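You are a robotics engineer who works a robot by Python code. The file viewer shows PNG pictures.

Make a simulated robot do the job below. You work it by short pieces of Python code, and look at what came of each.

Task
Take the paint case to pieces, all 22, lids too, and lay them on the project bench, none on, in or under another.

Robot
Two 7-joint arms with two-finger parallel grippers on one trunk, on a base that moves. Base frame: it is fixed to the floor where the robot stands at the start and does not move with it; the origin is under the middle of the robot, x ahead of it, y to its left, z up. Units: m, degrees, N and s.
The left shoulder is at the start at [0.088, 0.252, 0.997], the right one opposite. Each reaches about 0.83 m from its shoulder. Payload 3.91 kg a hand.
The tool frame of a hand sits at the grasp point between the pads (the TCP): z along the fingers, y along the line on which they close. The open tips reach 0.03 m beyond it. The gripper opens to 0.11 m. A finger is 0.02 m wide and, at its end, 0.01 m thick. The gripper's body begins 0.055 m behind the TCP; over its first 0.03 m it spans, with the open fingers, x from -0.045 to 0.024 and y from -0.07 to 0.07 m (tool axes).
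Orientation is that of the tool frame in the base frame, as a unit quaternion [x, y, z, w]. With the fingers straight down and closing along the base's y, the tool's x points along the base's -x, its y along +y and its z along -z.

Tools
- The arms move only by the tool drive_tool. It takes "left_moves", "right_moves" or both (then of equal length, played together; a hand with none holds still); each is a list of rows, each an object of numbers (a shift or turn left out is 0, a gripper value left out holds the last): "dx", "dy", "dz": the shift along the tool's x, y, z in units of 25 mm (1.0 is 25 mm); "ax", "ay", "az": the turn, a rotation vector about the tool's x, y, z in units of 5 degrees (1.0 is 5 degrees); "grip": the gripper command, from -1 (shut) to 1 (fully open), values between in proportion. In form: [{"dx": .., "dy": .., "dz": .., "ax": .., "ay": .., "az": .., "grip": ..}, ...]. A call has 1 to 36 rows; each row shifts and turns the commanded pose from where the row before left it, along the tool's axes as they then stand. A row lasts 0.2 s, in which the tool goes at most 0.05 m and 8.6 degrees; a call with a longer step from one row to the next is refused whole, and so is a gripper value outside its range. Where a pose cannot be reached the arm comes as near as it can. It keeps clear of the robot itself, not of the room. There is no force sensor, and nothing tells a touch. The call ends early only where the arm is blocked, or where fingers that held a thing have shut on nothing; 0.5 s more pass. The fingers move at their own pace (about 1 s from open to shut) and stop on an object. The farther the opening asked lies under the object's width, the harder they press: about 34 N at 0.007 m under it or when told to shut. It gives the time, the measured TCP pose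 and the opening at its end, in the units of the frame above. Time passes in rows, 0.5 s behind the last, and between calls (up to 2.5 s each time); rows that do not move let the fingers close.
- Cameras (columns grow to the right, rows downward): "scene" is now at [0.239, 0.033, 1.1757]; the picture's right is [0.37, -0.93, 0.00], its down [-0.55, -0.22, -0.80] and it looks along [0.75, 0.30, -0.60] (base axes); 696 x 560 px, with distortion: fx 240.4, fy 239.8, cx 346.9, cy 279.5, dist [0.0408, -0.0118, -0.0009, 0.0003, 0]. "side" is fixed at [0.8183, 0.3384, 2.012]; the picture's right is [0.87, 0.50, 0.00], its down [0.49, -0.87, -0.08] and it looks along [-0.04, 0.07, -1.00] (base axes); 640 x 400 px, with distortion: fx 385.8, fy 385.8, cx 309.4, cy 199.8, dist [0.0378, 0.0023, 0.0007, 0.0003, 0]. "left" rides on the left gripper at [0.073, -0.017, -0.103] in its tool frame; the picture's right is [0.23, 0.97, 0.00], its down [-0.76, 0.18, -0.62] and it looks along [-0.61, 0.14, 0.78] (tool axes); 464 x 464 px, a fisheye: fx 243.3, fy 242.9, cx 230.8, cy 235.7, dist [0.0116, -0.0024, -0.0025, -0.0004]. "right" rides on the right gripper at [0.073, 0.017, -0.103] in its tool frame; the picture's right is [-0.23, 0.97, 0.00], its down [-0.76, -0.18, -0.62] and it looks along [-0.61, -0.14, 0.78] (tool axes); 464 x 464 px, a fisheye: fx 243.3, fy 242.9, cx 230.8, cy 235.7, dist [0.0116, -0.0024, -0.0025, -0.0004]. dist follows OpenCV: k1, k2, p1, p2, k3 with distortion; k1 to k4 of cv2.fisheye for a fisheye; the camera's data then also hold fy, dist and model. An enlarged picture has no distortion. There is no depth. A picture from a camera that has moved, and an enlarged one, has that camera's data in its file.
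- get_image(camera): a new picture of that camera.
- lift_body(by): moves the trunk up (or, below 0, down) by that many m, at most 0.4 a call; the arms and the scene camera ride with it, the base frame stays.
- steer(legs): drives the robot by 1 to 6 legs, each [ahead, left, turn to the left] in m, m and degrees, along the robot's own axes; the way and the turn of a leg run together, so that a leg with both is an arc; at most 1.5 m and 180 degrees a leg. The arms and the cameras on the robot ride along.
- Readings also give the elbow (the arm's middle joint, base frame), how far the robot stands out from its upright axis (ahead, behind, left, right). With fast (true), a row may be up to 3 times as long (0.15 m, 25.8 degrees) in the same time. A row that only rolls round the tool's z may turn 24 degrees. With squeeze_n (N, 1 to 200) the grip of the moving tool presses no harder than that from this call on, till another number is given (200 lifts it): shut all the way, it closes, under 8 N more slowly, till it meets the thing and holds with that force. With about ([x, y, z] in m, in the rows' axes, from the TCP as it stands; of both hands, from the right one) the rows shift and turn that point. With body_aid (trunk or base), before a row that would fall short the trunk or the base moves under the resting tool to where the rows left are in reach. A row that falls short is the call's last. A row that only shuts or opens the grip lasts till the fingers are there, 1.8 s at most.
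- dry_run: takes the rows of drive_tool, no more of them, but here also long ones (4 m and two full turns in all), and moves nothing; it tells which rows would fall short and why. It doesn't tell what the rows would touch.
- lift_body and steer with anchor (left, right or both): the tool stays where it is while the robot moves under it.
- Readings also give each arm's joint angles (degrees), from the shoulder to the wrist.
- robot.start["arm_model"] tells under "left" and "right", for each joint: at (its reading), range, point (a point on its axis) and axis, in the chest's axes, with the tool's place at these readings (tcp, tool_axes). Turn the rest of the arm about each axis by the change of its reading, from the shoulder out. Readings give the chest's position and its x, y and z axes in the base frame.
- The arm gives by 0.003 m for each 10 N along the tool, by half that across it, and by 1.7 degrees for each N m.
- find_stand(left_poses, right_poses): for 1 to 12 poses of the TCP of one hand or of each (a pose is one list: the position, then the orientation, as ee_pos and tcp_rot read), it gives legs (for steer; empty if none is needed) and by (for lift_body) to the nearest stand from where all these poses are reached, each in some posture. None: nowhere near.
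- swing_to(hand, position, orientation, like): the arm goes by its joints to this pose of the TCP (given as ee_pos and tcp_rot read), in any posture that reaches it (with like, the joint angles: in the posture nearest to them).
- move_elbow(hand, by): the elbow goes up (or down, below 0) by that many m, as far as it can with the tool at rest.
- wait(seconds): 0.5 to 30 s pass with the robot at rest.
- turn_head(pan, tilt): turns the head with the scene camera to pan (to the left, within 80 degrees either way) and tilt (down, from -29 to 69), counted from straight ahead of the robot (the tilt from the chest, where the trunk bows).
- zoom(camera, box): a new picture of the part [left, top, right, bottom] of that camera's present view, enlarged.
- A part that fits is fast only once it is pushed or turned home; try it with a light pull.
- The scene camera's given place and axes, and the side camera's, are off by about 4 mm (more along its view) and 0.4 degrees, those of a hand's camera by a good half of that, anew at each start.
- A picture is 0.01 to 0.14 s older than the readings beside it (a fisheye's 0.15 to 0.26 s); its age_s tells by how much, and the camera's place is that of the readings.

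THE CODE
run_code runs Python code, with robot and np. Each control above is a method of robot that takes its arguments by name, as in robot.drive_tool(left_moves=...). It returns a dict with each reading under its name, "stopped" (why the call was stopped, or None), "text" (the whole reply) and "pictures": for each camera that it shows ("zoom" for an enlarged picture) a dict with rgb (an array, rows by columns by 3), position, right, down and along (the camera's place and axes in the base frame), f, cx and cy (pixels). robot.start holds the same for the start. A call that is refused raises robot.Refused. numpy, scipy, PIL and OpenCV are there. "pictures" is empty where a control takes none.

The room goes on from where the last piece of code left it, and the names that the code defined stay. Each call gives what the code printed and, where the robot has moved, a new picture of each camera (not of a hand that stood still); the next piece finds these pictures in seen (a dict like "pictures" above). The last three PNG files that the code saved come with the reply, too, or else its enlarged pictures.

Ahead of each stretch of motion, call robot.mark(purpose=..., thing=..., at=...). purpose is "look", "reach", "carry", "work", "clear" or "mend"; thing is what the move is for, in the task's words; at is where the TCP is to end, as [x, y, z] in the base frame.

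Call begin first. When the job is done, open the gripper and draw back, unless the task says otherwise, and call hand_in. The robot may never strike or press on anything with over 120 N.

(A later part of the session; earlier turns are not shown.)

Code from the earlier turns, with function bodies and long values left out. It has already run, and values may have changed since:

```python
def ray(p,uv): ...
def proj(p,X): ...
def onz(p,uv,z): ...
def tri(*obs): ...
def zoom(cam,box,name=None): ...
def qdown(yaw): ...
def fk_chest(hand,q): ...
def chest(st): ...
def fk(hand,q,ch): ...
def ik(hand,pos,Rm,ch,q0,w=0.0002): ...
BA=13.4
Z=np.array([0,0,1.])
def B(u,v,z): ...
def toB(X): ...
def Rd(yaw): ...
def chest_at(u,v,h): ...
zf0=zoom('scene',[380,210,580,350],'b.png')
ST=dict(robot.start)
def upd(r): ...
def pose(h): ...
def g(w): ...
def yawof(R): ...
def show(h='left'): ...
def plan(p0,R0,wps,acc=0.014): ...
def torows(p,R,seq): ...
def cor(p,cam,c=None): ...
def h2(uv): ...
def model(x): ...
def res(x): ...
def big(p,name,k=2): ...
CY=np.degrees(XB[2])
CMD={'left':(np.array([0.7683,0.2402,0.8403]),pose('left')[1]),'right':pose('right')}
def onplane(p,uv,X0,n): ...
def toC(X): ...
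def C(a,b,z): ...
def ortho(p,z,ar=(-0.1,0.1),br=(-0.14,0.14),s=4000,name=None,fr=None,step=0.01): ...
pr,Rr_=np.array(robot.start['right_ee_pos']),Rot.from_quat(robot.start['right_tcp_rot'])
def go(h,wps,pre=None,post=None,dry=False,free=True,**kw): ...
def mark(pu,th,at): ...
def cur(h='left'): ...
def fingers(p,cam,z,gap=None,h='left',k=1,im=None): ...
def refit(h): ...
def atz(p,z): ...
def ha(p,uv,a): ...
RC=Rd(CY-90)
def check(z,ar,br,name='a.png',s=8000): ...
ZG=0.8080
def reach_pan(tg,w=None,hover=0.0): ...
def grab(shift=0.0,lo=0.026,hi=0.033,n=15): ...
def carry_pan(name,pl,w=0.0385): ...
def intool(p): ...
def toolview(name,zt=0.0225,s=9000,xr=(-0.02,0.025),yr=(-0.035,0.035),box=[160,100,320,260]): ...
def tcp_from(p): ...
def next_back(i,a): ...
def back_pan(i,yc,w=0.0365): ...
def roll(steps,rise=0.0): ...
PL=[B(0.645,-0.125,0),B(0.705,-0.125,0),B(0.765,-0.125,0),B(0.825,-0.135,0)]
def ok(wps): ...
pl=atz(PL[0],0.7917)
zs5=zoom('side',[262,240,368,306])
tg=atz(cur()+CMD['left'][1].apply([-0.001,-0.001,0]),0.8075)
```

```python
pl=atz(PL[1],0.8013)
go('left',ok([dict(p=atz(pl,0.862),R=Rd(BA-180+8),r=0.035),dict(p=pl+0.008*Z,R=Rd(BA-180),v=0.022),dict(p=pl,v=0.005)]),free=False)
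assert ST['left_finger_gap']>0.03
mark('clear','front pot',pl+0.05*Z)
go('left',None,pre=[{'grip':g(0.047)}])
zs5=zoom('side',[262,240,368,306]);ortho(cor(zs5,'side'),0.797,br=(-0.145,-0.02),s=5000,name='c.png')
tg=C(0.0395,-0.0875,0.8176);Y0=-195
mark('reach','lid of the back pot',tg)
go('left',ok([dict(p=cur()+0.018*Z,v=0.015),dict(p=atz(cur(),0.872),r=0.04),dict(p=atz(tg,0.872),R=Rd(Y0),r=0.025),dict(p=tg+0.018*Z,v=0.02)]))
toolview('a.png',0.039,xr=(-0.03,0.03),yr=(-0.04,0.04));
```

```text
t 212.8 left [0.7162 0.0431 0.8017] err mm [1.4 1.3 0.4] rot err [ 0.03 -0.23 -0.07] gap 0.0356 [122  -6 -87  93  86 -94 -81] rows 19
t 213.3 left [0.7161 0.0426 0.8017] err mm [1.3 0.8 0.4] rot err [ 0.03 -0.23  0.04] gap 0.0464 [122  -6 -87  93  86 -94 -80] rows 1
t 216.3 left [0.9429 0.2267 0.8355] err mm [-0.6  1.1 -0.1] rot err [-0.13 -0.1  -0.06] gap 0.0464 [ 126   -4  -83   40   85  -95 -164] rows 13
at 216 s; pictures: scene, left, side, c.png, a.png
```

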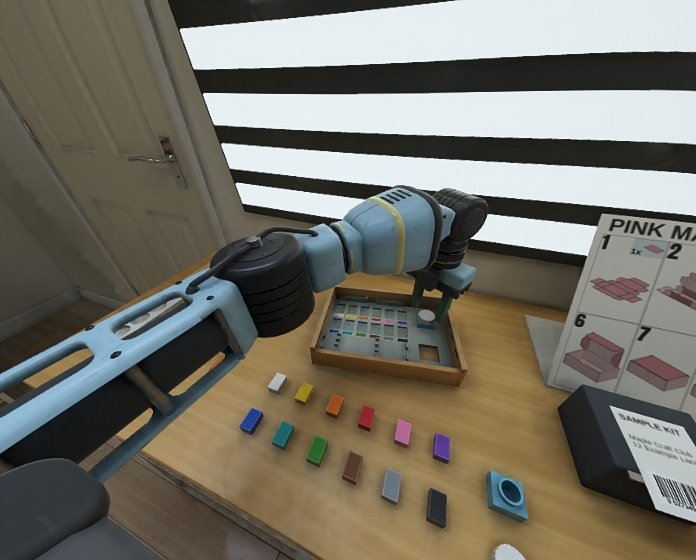

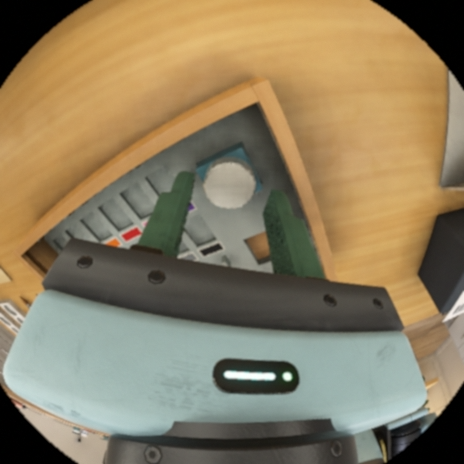

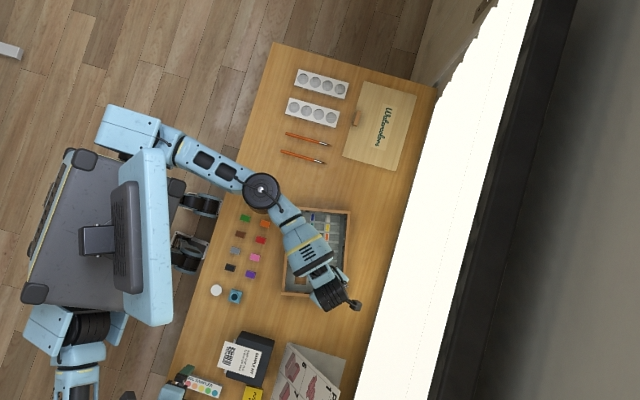

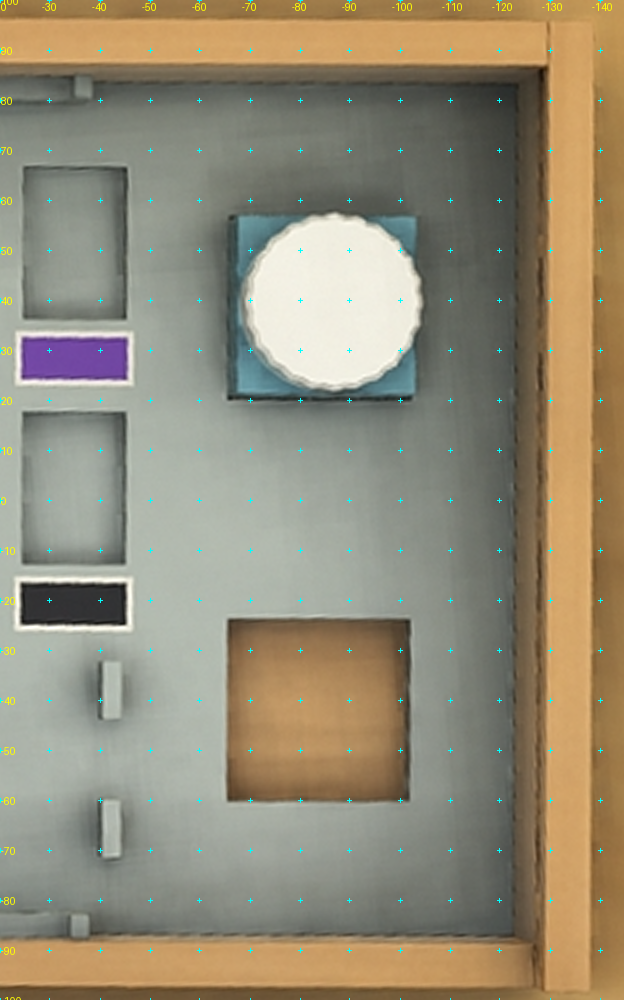

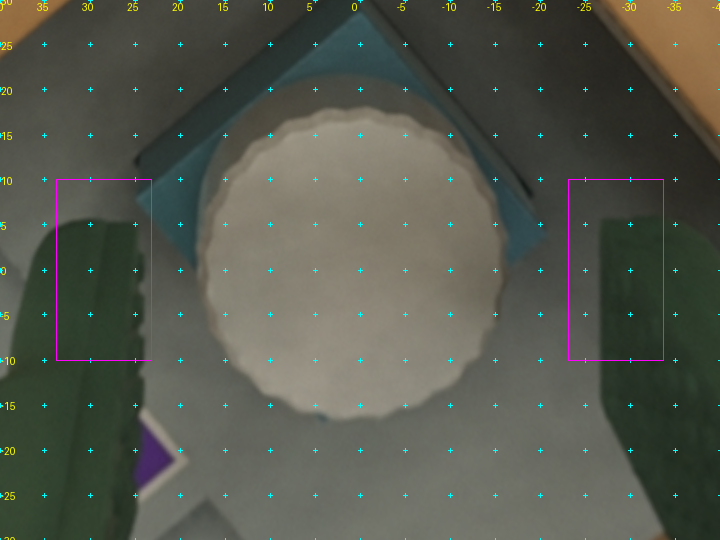

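```python
tg=atz(cur()+CMD['left'][1].apply([0.0006,-0.0007,0]),0.8174)
go('left',[dict(p=tg,R=Rd(Y0),v=0.008)])
grab(0,0.030,0.039,n=30)
mark('work','lid of the back pot',tg)
st1=[4,8,12]+[20]*14+[14,8]
print(robot.dry_run(left_moves=[dict(az=-s/5) for s in st1])['text'])
roll(st1,rise=0.0028)
za_=zoom('scene',[385,280,475,385],'a.png');toolview('c.png',0.0205,xr=(-0.03,0.04),yr=(-0.04,0.04));print(ST['left_elbow'])
```

```text
t 217.2 left [0.9439 0.2251 0.8174] err mm [-0.3 -1.2  0. ] rot err [-0.13 -0.1   0.05] gap 0.0464 [ 125   -4  -84   40   84  -93 -164] rows 3
t 218.2 left [0.9439 0.225  0.8173] err mm [-0.3 -1.3 -0.2] rot err [-0.11 -0.1  -0.05] gap 0.0339 [ 125   -4  -83   40   84  -93 -164] rows 1
every row is in reach
t 222.4 left [0.9465 0.2264 0.8197] err mm [ 2.3  0.1 -0.6] rot err [-0.19  0.09  0.08] gap 0.0339 [122  -4 -76  39  77 -96 161] rows 19
[0.663, 0.3534, 0.9825]
at 222 s; pictures: scene, left, side, a.png, c.png
```

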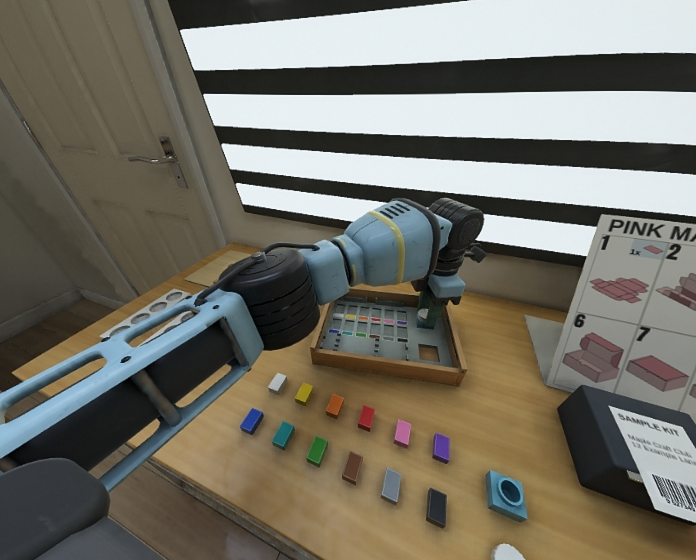

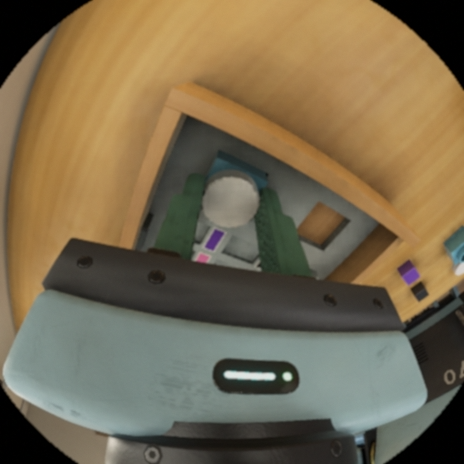

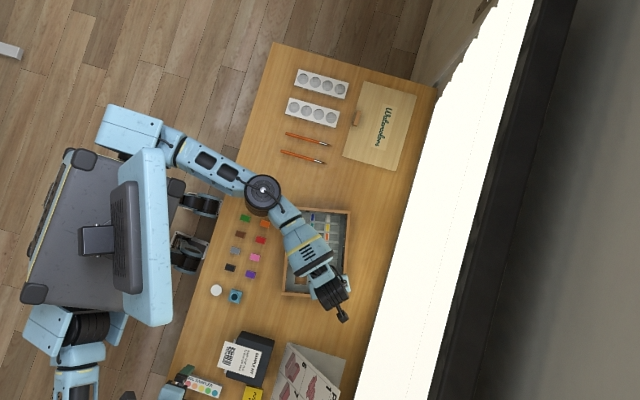

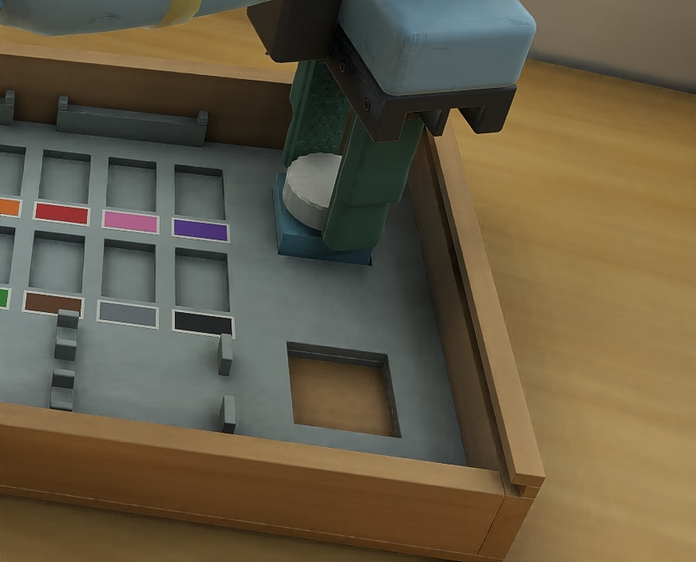

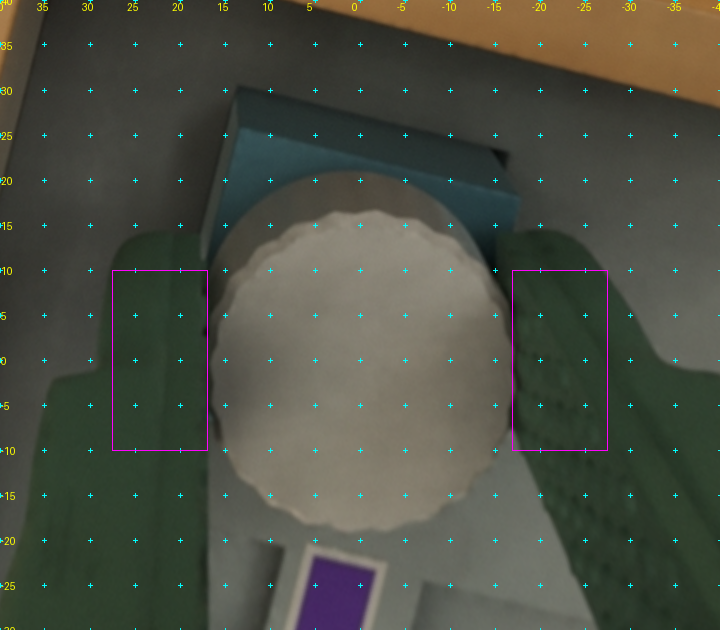

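```python
go('left',None,pre=[{'grip':g(0.046)}])
roll([-15]+[-23.8]*9+[-15])
grab(0,0.030,0.039,n=30)
roll([8,14]+[21]*10+[12,6],rise=0.003)
za_=zoom('scene',[395,285,465,355],'a.png')
go('left',[dict(p=cur()+0.006*Z,v=0.004)],free=False)
zb_=zoom('scene',[395,285,465,355],'b.png');toolview('c.png',0.0205,xr=(-0.03,0.04),yr=(-0.04,0.04));
```

```text
t 223.0 left [0.9466 0.2266 0.8198] err mm [ 2.4  0.3 -0.5] rot err [-0.19  0.09  0.08] gap 0.046 [122  -4 -76  39  77 -96 161] rows 1
t 225.8 left [0.9468 0.2264 0.8196] err mm [ 2.6  0.1 -0.7] rot err [-0.17  0.29 -0.05] gap 0.046 [124  -4 -81  38  82 -94 -83] rows 11
t 226.6 left [0.9461 0.2264 0.82  ] err mm [ 1.9  0.1 -0.3] rot err [ 0.08 -0.1   0.21] gap 0.033 [124  -4 -81  39  82 -94 -82] rows 1
t 229.8 left [0.9443 0.2269 0.8238] err mm [0.1 0.6 0.5] rot err [-0.07 -0.21  0.14] gap 0.033 [123  -4 -76  40  77 -97 168] rows 14
t 230.4 left [0.9443 0.226  0.83  ] err mm [ 0.1 -0.3  0.7] rot err [-0.02 -0.11 -0.08] gap 0.033 [123  -4 -76  40  77 -97 167] rows 2
at 230 s; pictures: scene, left, side, a.png, b.png, c.png
```

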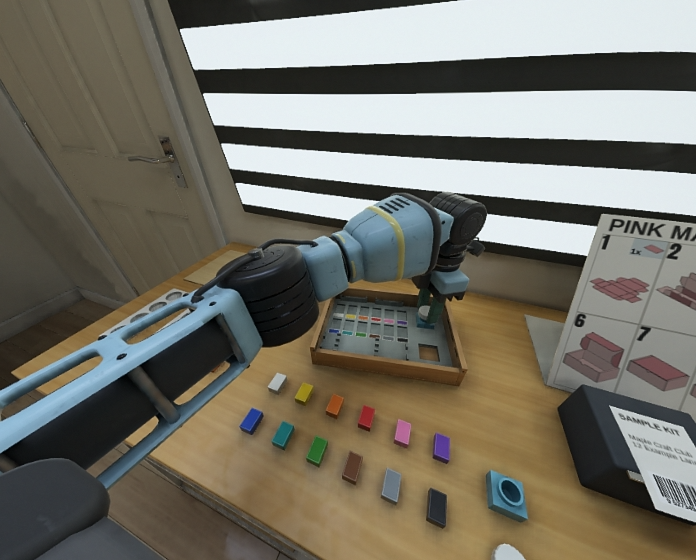

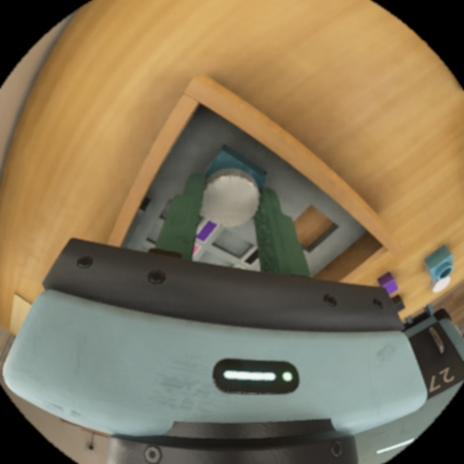

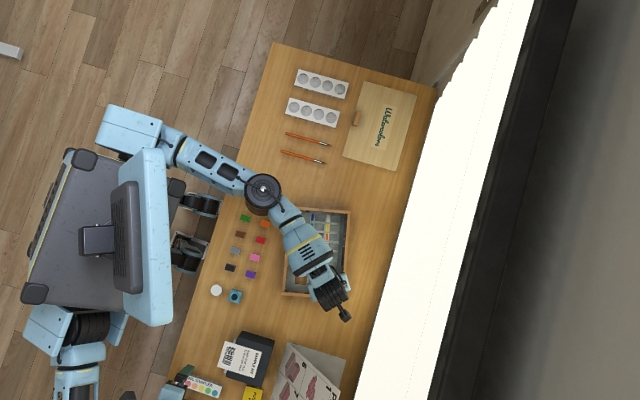

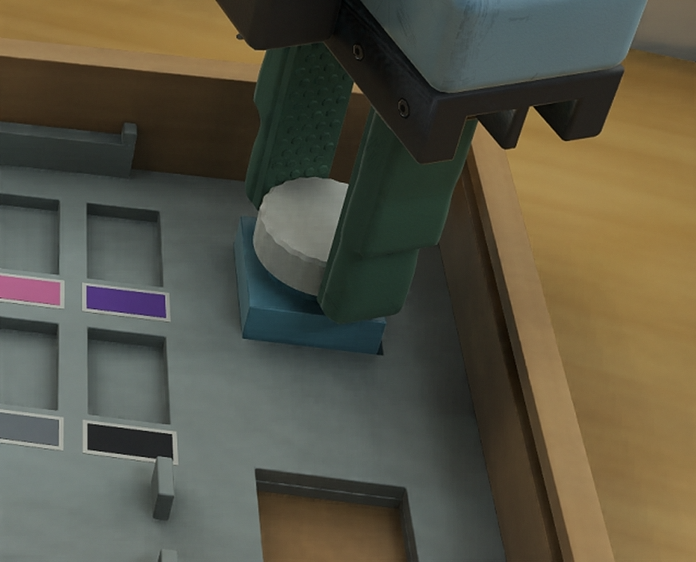

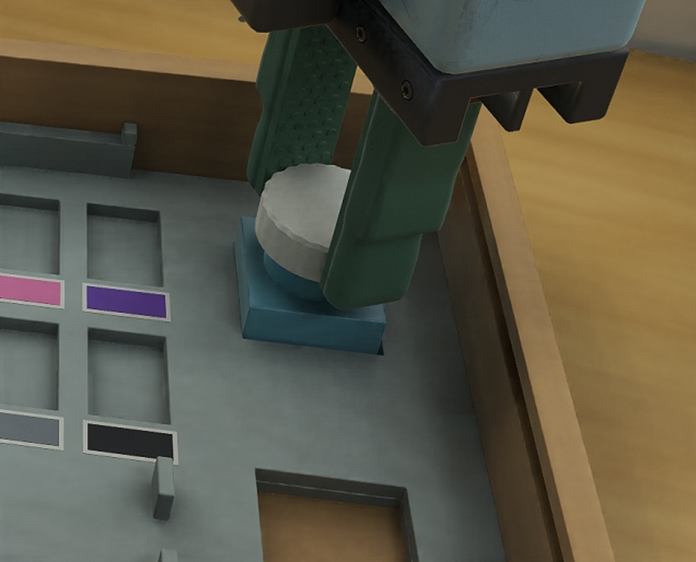

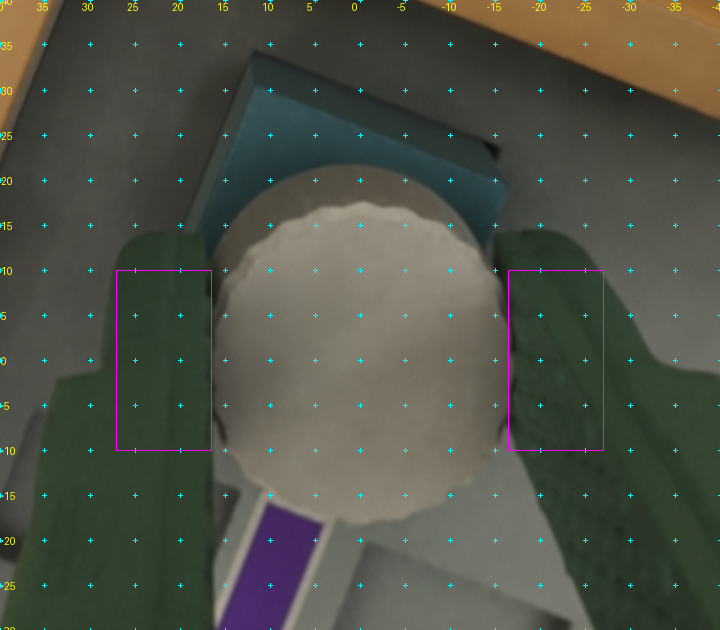

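```python
kt=[tri((cor(seen['side'],'side'),a),(cor(seen['scene'],'scene'),b)) for a,b in [((240,331),(557,409)),((275,340),(583,385))]]
print([(toB(X),e) for X,e in kt]);assert max(X[2] for X,e in kt)<0.84
PL[2]=B(0.77,-0.125,0);PL[3]=B(0.835,-0.135,0)
pl=atz(PL[2],0.7917)
mark('carry','lid of the back pot',pl)
go('left',ok([dict(p=cur()+0.008*Z,v=0.008),dict(p=atz(cur(),0.872),r=0.022,v=0.03),dict(p=atz(pl,0.868),R=Rd(BA+90),r=0.035),dict(p=pl+0.008*Z,v=0.022),dict(p=pl,v=0.005)]),free=False)
assert ST['left_finger_gap']>0.03
mark('clear','lid of the back pot',pl+0.05*Z)
go('left',None,pre=[{'grip':g(0.046)}])
tg=C(0.0395,-0.0872,ZG)
mark('reach','back pot',tg)
go('left',ok([dict(p=cur()+0.012*Z,v=0.015),dict(p=atz(cur(),0.868),r=0.035),dict(p=atz(tg,0.868),R=Rd(CY+90),r=0.025),dict(p=tg+0.02*Z,v=0.02)]))
toolview('a.png',0.0425,xr=(-0.03,0.04),yr=(-0.04,0.04));
```

```text
[(array([ 0.772 , -0.1698,  0.8796]), [0.020196313700206178, 0.020196313700206223]), (array([ 0.8625, -0.208 ,  0.837 ]), [0.010295901022834725, 0.010295901022834791])]
Traceback (most recent call last):
  File "code57", line 3, in <module>
    print([(toB(X),e) for X,e in kt]);assert max(X[2] for X,e in kt)<0.84
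                                             ^^^^^^^^^^^^^^^^^^^^^^^^^^^^
AssertionError
at 230 s; pictures: none, as the robot has not moved
```

```python
k1=zoom('side',[205,315,295,395],'a.png');k2=zoom('scene',[530,350,696,530],'b.png')
```

```text
at 230 s; pictures: a.png, b.png
```

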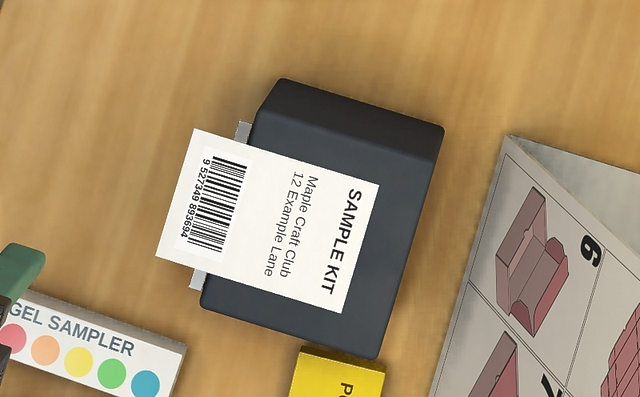

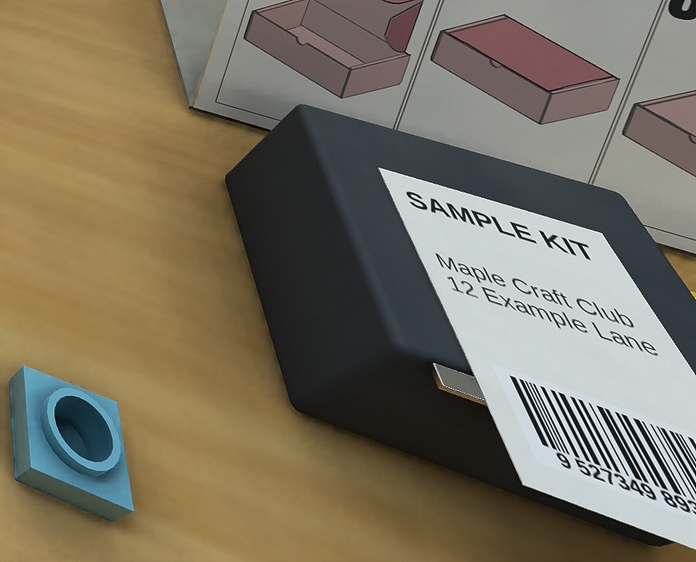

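```python
kt=[tri((cor(k1,'side'),a),(cor(k2,'scene'),b)) for a,b in [((379,185),(378,168)),((194,128),(523,485)),((281,78),(296,411)),((444,127),(226,179)),((508,135),(191,106))]]
print([(toB(X),round(e[0],4)) for X,e in kt])
print([Rr_.inv().apply(onplane(cor(zf0,'scene'),(440,160),pr+Rr_.apply([xx,0,0]),Rr_.apply([1,0,0]))-pr) for xx in (0.07,0.085,0.1)])
```

```text
[(array([ 0.8396, -0.2424,  0.8341]), 0.0), (array([ 0.7256, -0.2416,  0.8336]), 0.0), (array([ 0.7592, -0.2219,  0.7596]), 0.0006), (array([ 0.866 , -0.2221,  0.7594]), 0.0006), (array([ 0.9061, -0.2141,  0.7623]), 0.0002)]
[array([ 0.07  ,  0.0082, -0.0899]), array([ 0.085 ,  0.012 , -0.0967]), array([ 0.1   ,  0.0157, -0.1034])]
at 230 s; pictures: none, as the robot has not moved
```

```python
PL[2]=B(0.77,-0.125,0);PL[3]=B(0.835,-0.135,0)
pl=atz(PL[2],0.7917)
mark('carry','lid of the back pot',pl)
go('left',ok([dict(p=cur()+0.008*Z,v=0.008),dict(p=atz(cur(),0.872),R=Rd(130),r=0.022,v=0.03),dict(p=atz(pl,0.868),R=Rd(BA+80),r=0.035),dict(p=pl+0.008*Z,v=0.022),dict(p=pl,v=0.005)]),free=False)
assert ST['left_finger_gap']>0.03
mark('clear','lid of the back pot',pl+0.05*Z)
go('left',None,pre=[{'grip':g(0.045)}])
tg=C(0.0395,-0.0872,ZG)
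mark('reach','back pot',tg)
go('left',ok([dict(p=cur()+0.012*Z,v=0.015),dict(p=atz(cur(),0.868),r=0.035),dict(p=atz(tg,0.868),R=Rd(CY+90),r=0.025),dict(p=tg+0.02*Z,v=0.02)]))
toolview('a.png',0.0425,xr=(-0.03,0.04),yr=(-0.04,0.04));
```

```text
t 233.7 left [0.7795 0.0565 0.7916] err mm [ 1.5 -0.3 -0.1] rot err [-0.08  0.08  0.  ] gap 0.033 [117  -7 -82  80  79 -97 166] rows 15
t 234.3 left [0.7792 0.0562 0.7918] err mm [ 1.2 -0.6  0.1] rot err [-0.08  0.08  0.  ] gap 0.0449 [117  -7 -82  80  79 -97 166] rows 1
t 237.1 left [0.9438 0.2273 0.8282] err mm [0.5 1.4 0.2] rot err [-0. -0. -0.] gap 0.0449 [124  -4 -77  39  79 -96 145] rows 12
at 237 s; pictures: scene, left, side, a.png
```

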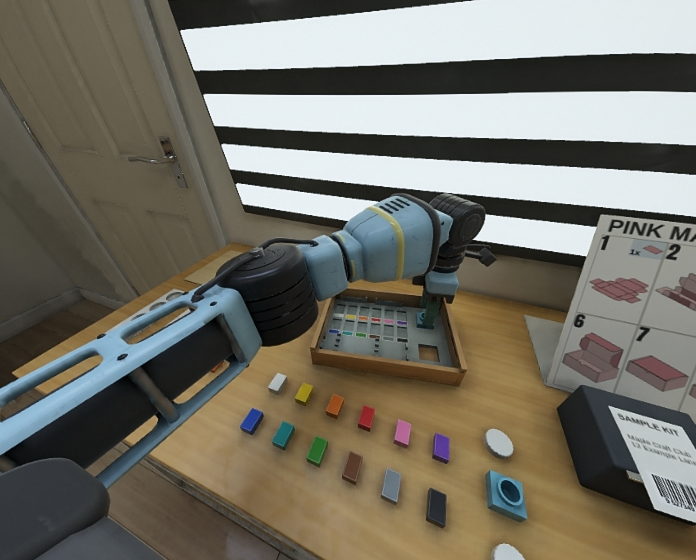

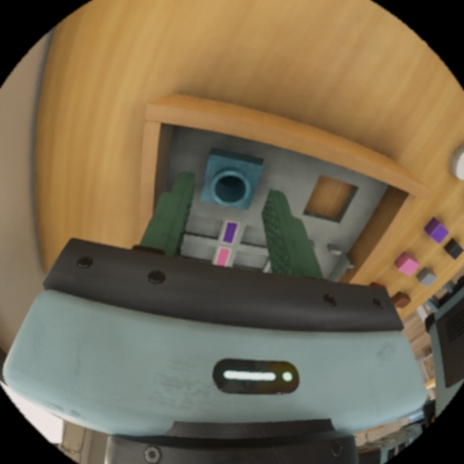

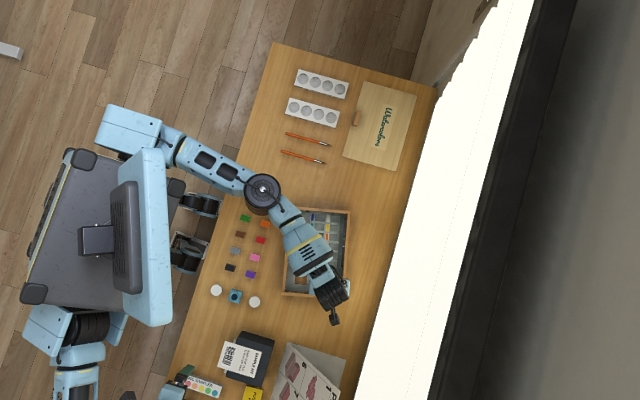

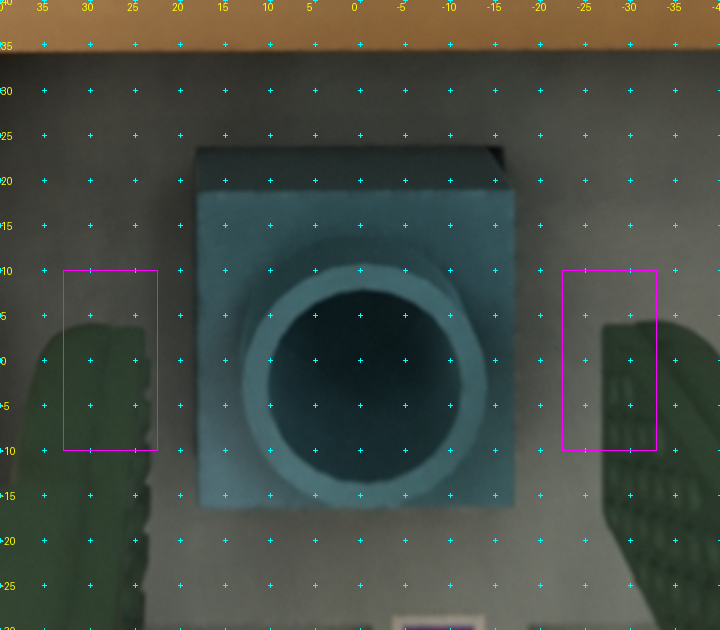

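```python
tg=atz(cur()+CMD['left'][1].apply([0.0008,-0.0003,0]),0.8075)
go('left',[dict(p=tg,v=0.008)])
grab(0,0.033,0.039,n=15)
pl=atz(PL[3],0.8013)
mark('carry','back pot',pl)
go('left',ok([dict(p=tg+0.012*Z,v=0.008),dict(p=atz(tg,0.878),v=0.028,r=0.02),dict(p=atz(pl,0.874),R=Rd(BA+90),r=0.025),dict(p=pl+0.008*Z,v=0.022),dict(p=pl,v=0.005)]),free=False)
assert ST['left_finger_gap']>0.03
end=B(0.74,0.10,0.98)
mark('clear','back pot',pl+0.1*Z)
go('left',None,pre=[{'grip':g(0.048)}])
toolview('a.png',0.0225,xr=(-0.03,0.04),yr=(-0.04,0.04));
for e,y in [(B(0.66,0.42,1.0),BA),(B(0.62,0.5,1.0),BA)]:
    go('left',[dict(p=cur()+0.02*Z,v=0.015),dict(p=atz(cur(),0.86),v=0.03),dict(p=atz(cur(),0.93),r=0.06,w=0.11),dict(p=e,R=Rd(y))],dry=True)
```

```text
t 238.1 left [0.9442 0.226  0.8087] err mm [0.2 0.6 1.2] rot err [ 0.04 -0.16  0.16] gap 0.0449 [122  -4 -78  39  78 -95 145] rows 3
t 239.2 left [0.943  0.2263 0.8084] err mm [-1.   0.9  0.9] rot err [-0.11 -0.19  0.16] gap 0.0355 [122  -4 -78  40  77 -95 146] rows 1
t 242.3 left [0.8426 0.0616 0.8032] err mm [-1.  -0.6  1.9] rot err [0.07 0.09 0.25] gap 0.0353 [119 -12 -80  61  79 -96 163] rows 14
t 242.9 left [0.8425 0.0619 0.8033] err mm [-1.1 -0.3  2. ] rot err [-0.   -0.    0.25] gap 0.0475 [119 -12 -80  61  79 -96 163] rows 1
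20 left hand would fall short: row 19, 20 (row 19: joint 1, 6 at its end (1 is at the shoulder); short by 0.021 m and 3.0 degrees; another posture of the arm reaches the last pose; with body_aid the robot looks for a place from which the rows are in reach)
22 left hand would fall short: row 18, 19, 20, 21, 22 (row 18: joint 1, 6 at its end (1 is at the shoulder); short by 0.006 m and 1.0 degrees; another posture of the arm reaches the last pose; with body_aid the robot looks for a place from which the rows are in reach)
at 243 s; pictures: scene, left, side, a.png
```

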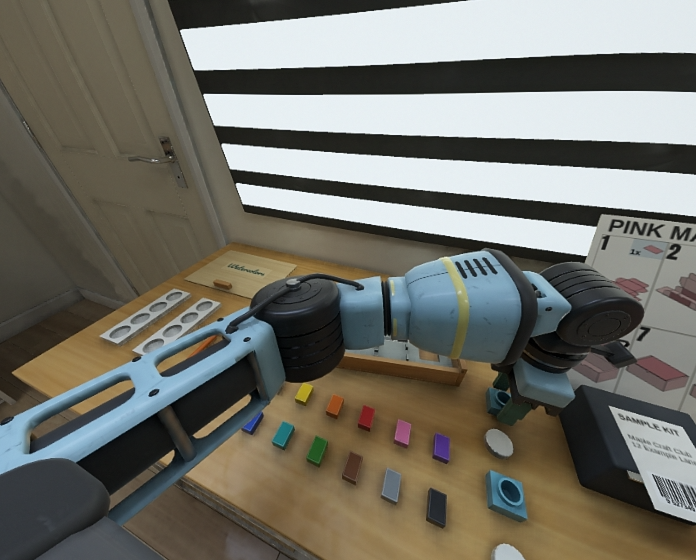

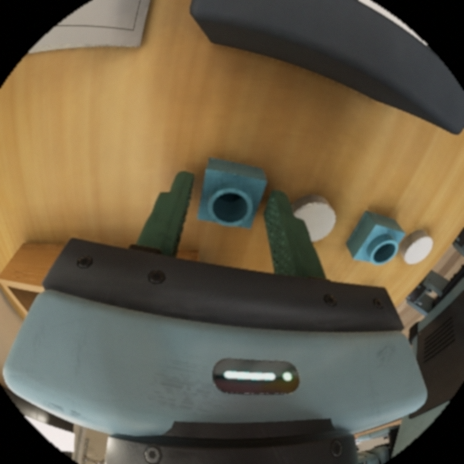

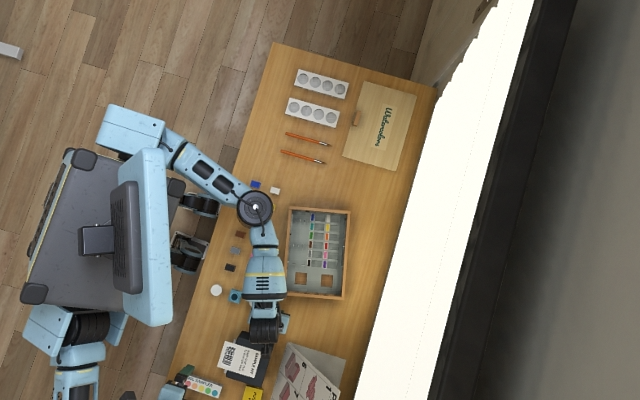

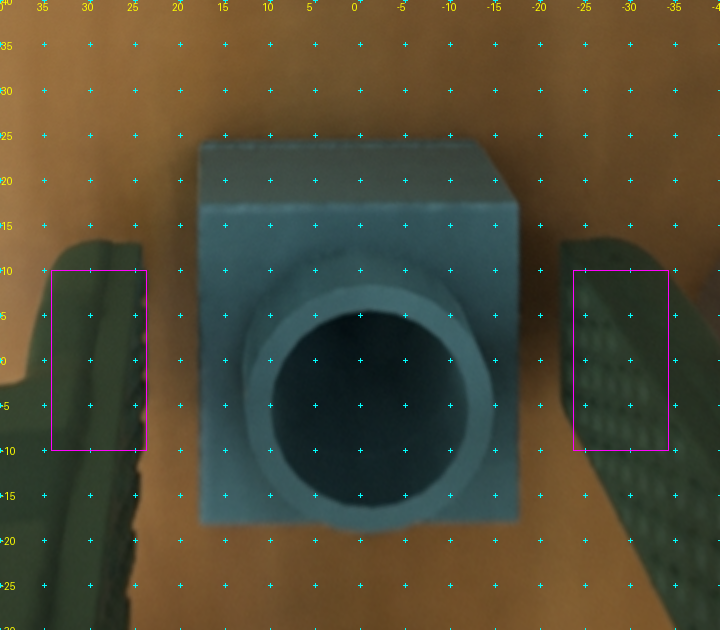

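```python
end=B(0.68,0.36,0.935)
mark('clear','back pot',end)
go('left',ok([dict(p=cur()+0.02*Z,v=0.015),dict(p=atz(cur(),0.855),v=0.03),dict(p=atz(cur(),0.925),r=0.06,w=0.11),dict(p=end,R=Rd(BA))]))
zoom('side',[195,165,375,335],'a.png');zoom('scene',[220,270,600,560],'b.png');zoom('side',[255,40,445,190],'c.png');
```

```text
t 246.9 left [0.577  0.5073 0.9352] err mm [-1.1 -0.5  0.2] rot err [-0.09 -0.24  0.04] gap 0.1098 [ 128   81  -66  130  108 -110   54] rows 18
at 247 s; pictures: scene, left, side, a.png, b.png, c.png
```

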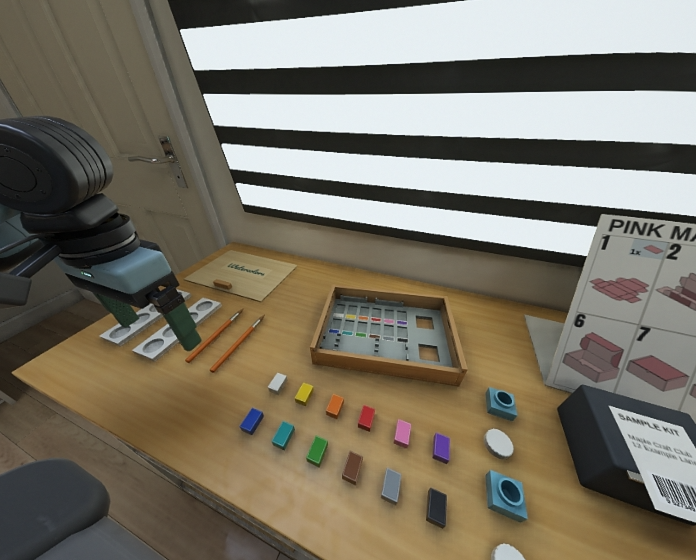

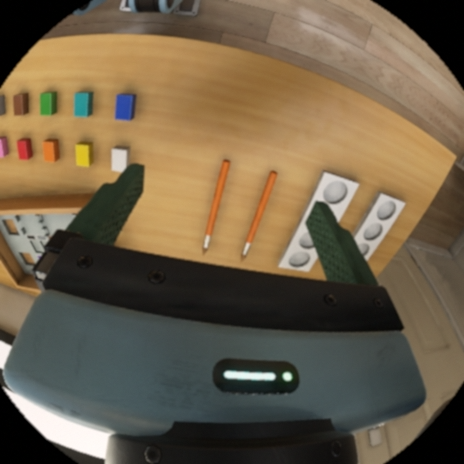

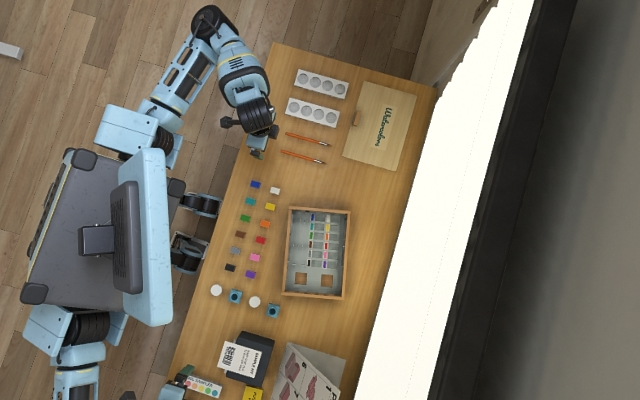

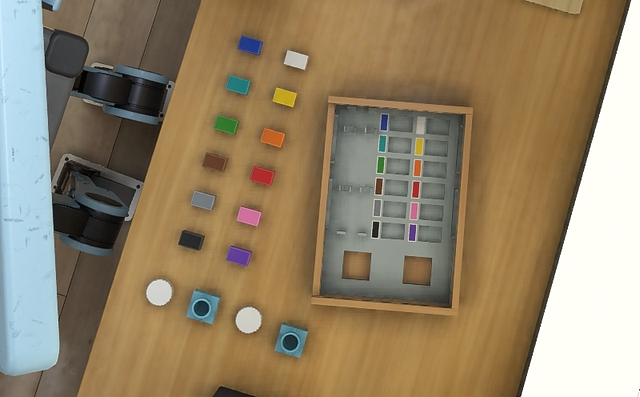

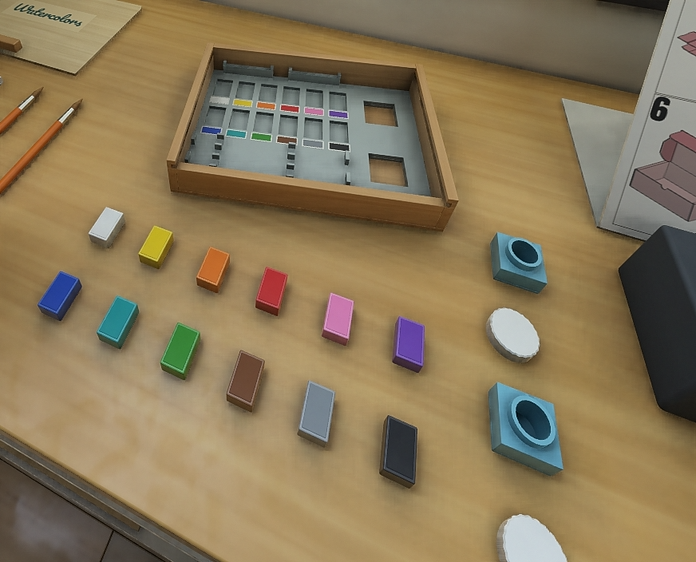

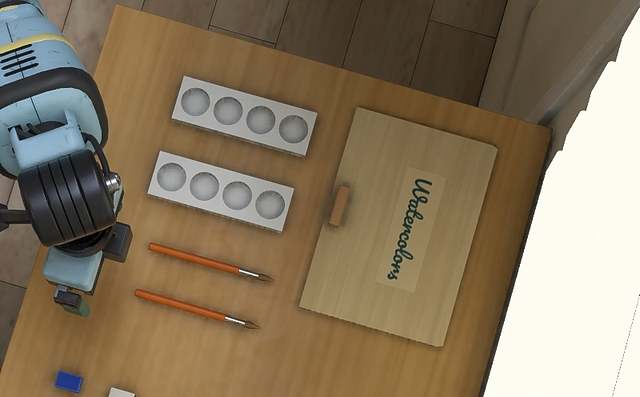

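```python
zoom('scene',[305,280,400,372],'a.png');zoom('scene',[380,285,475,390],'b.png');zoom('side',[262,200,368,304],'c.png');
```

```text
at 247 s; pictures: a.png, b.png, c.png
```

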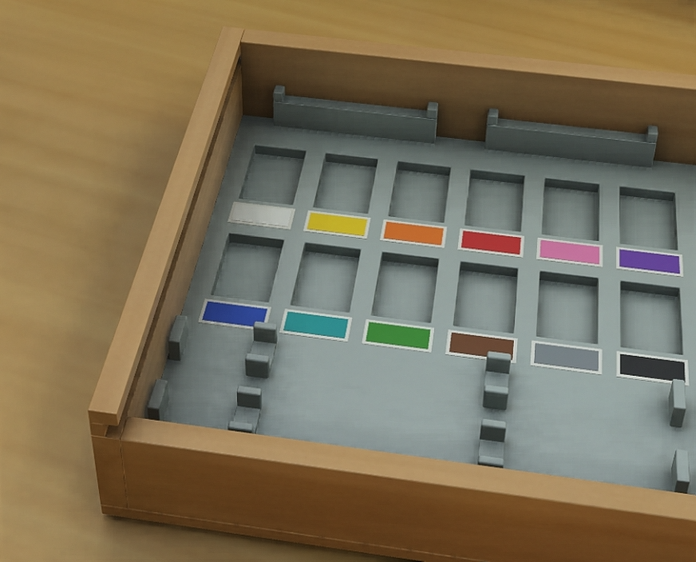

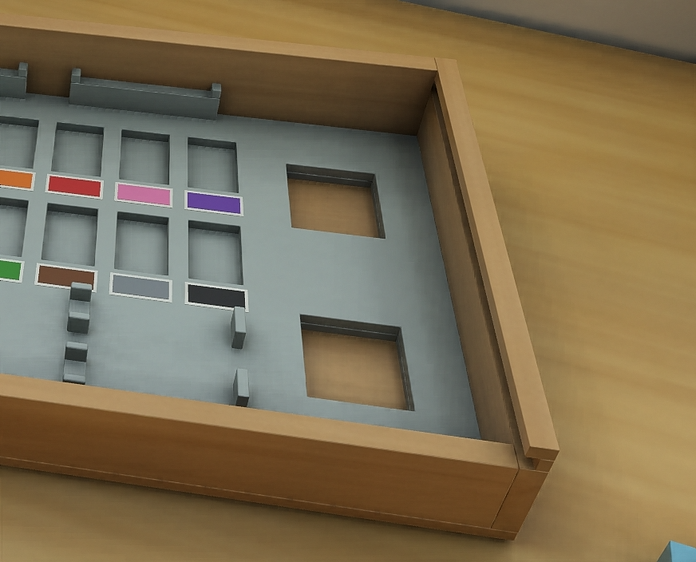

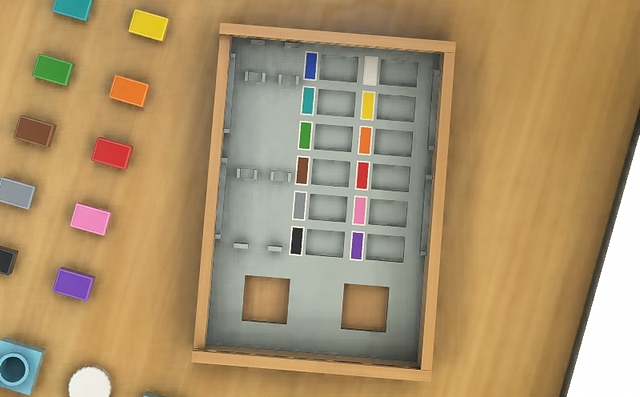

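Request:
hand_in()

```text
Handed in.
```

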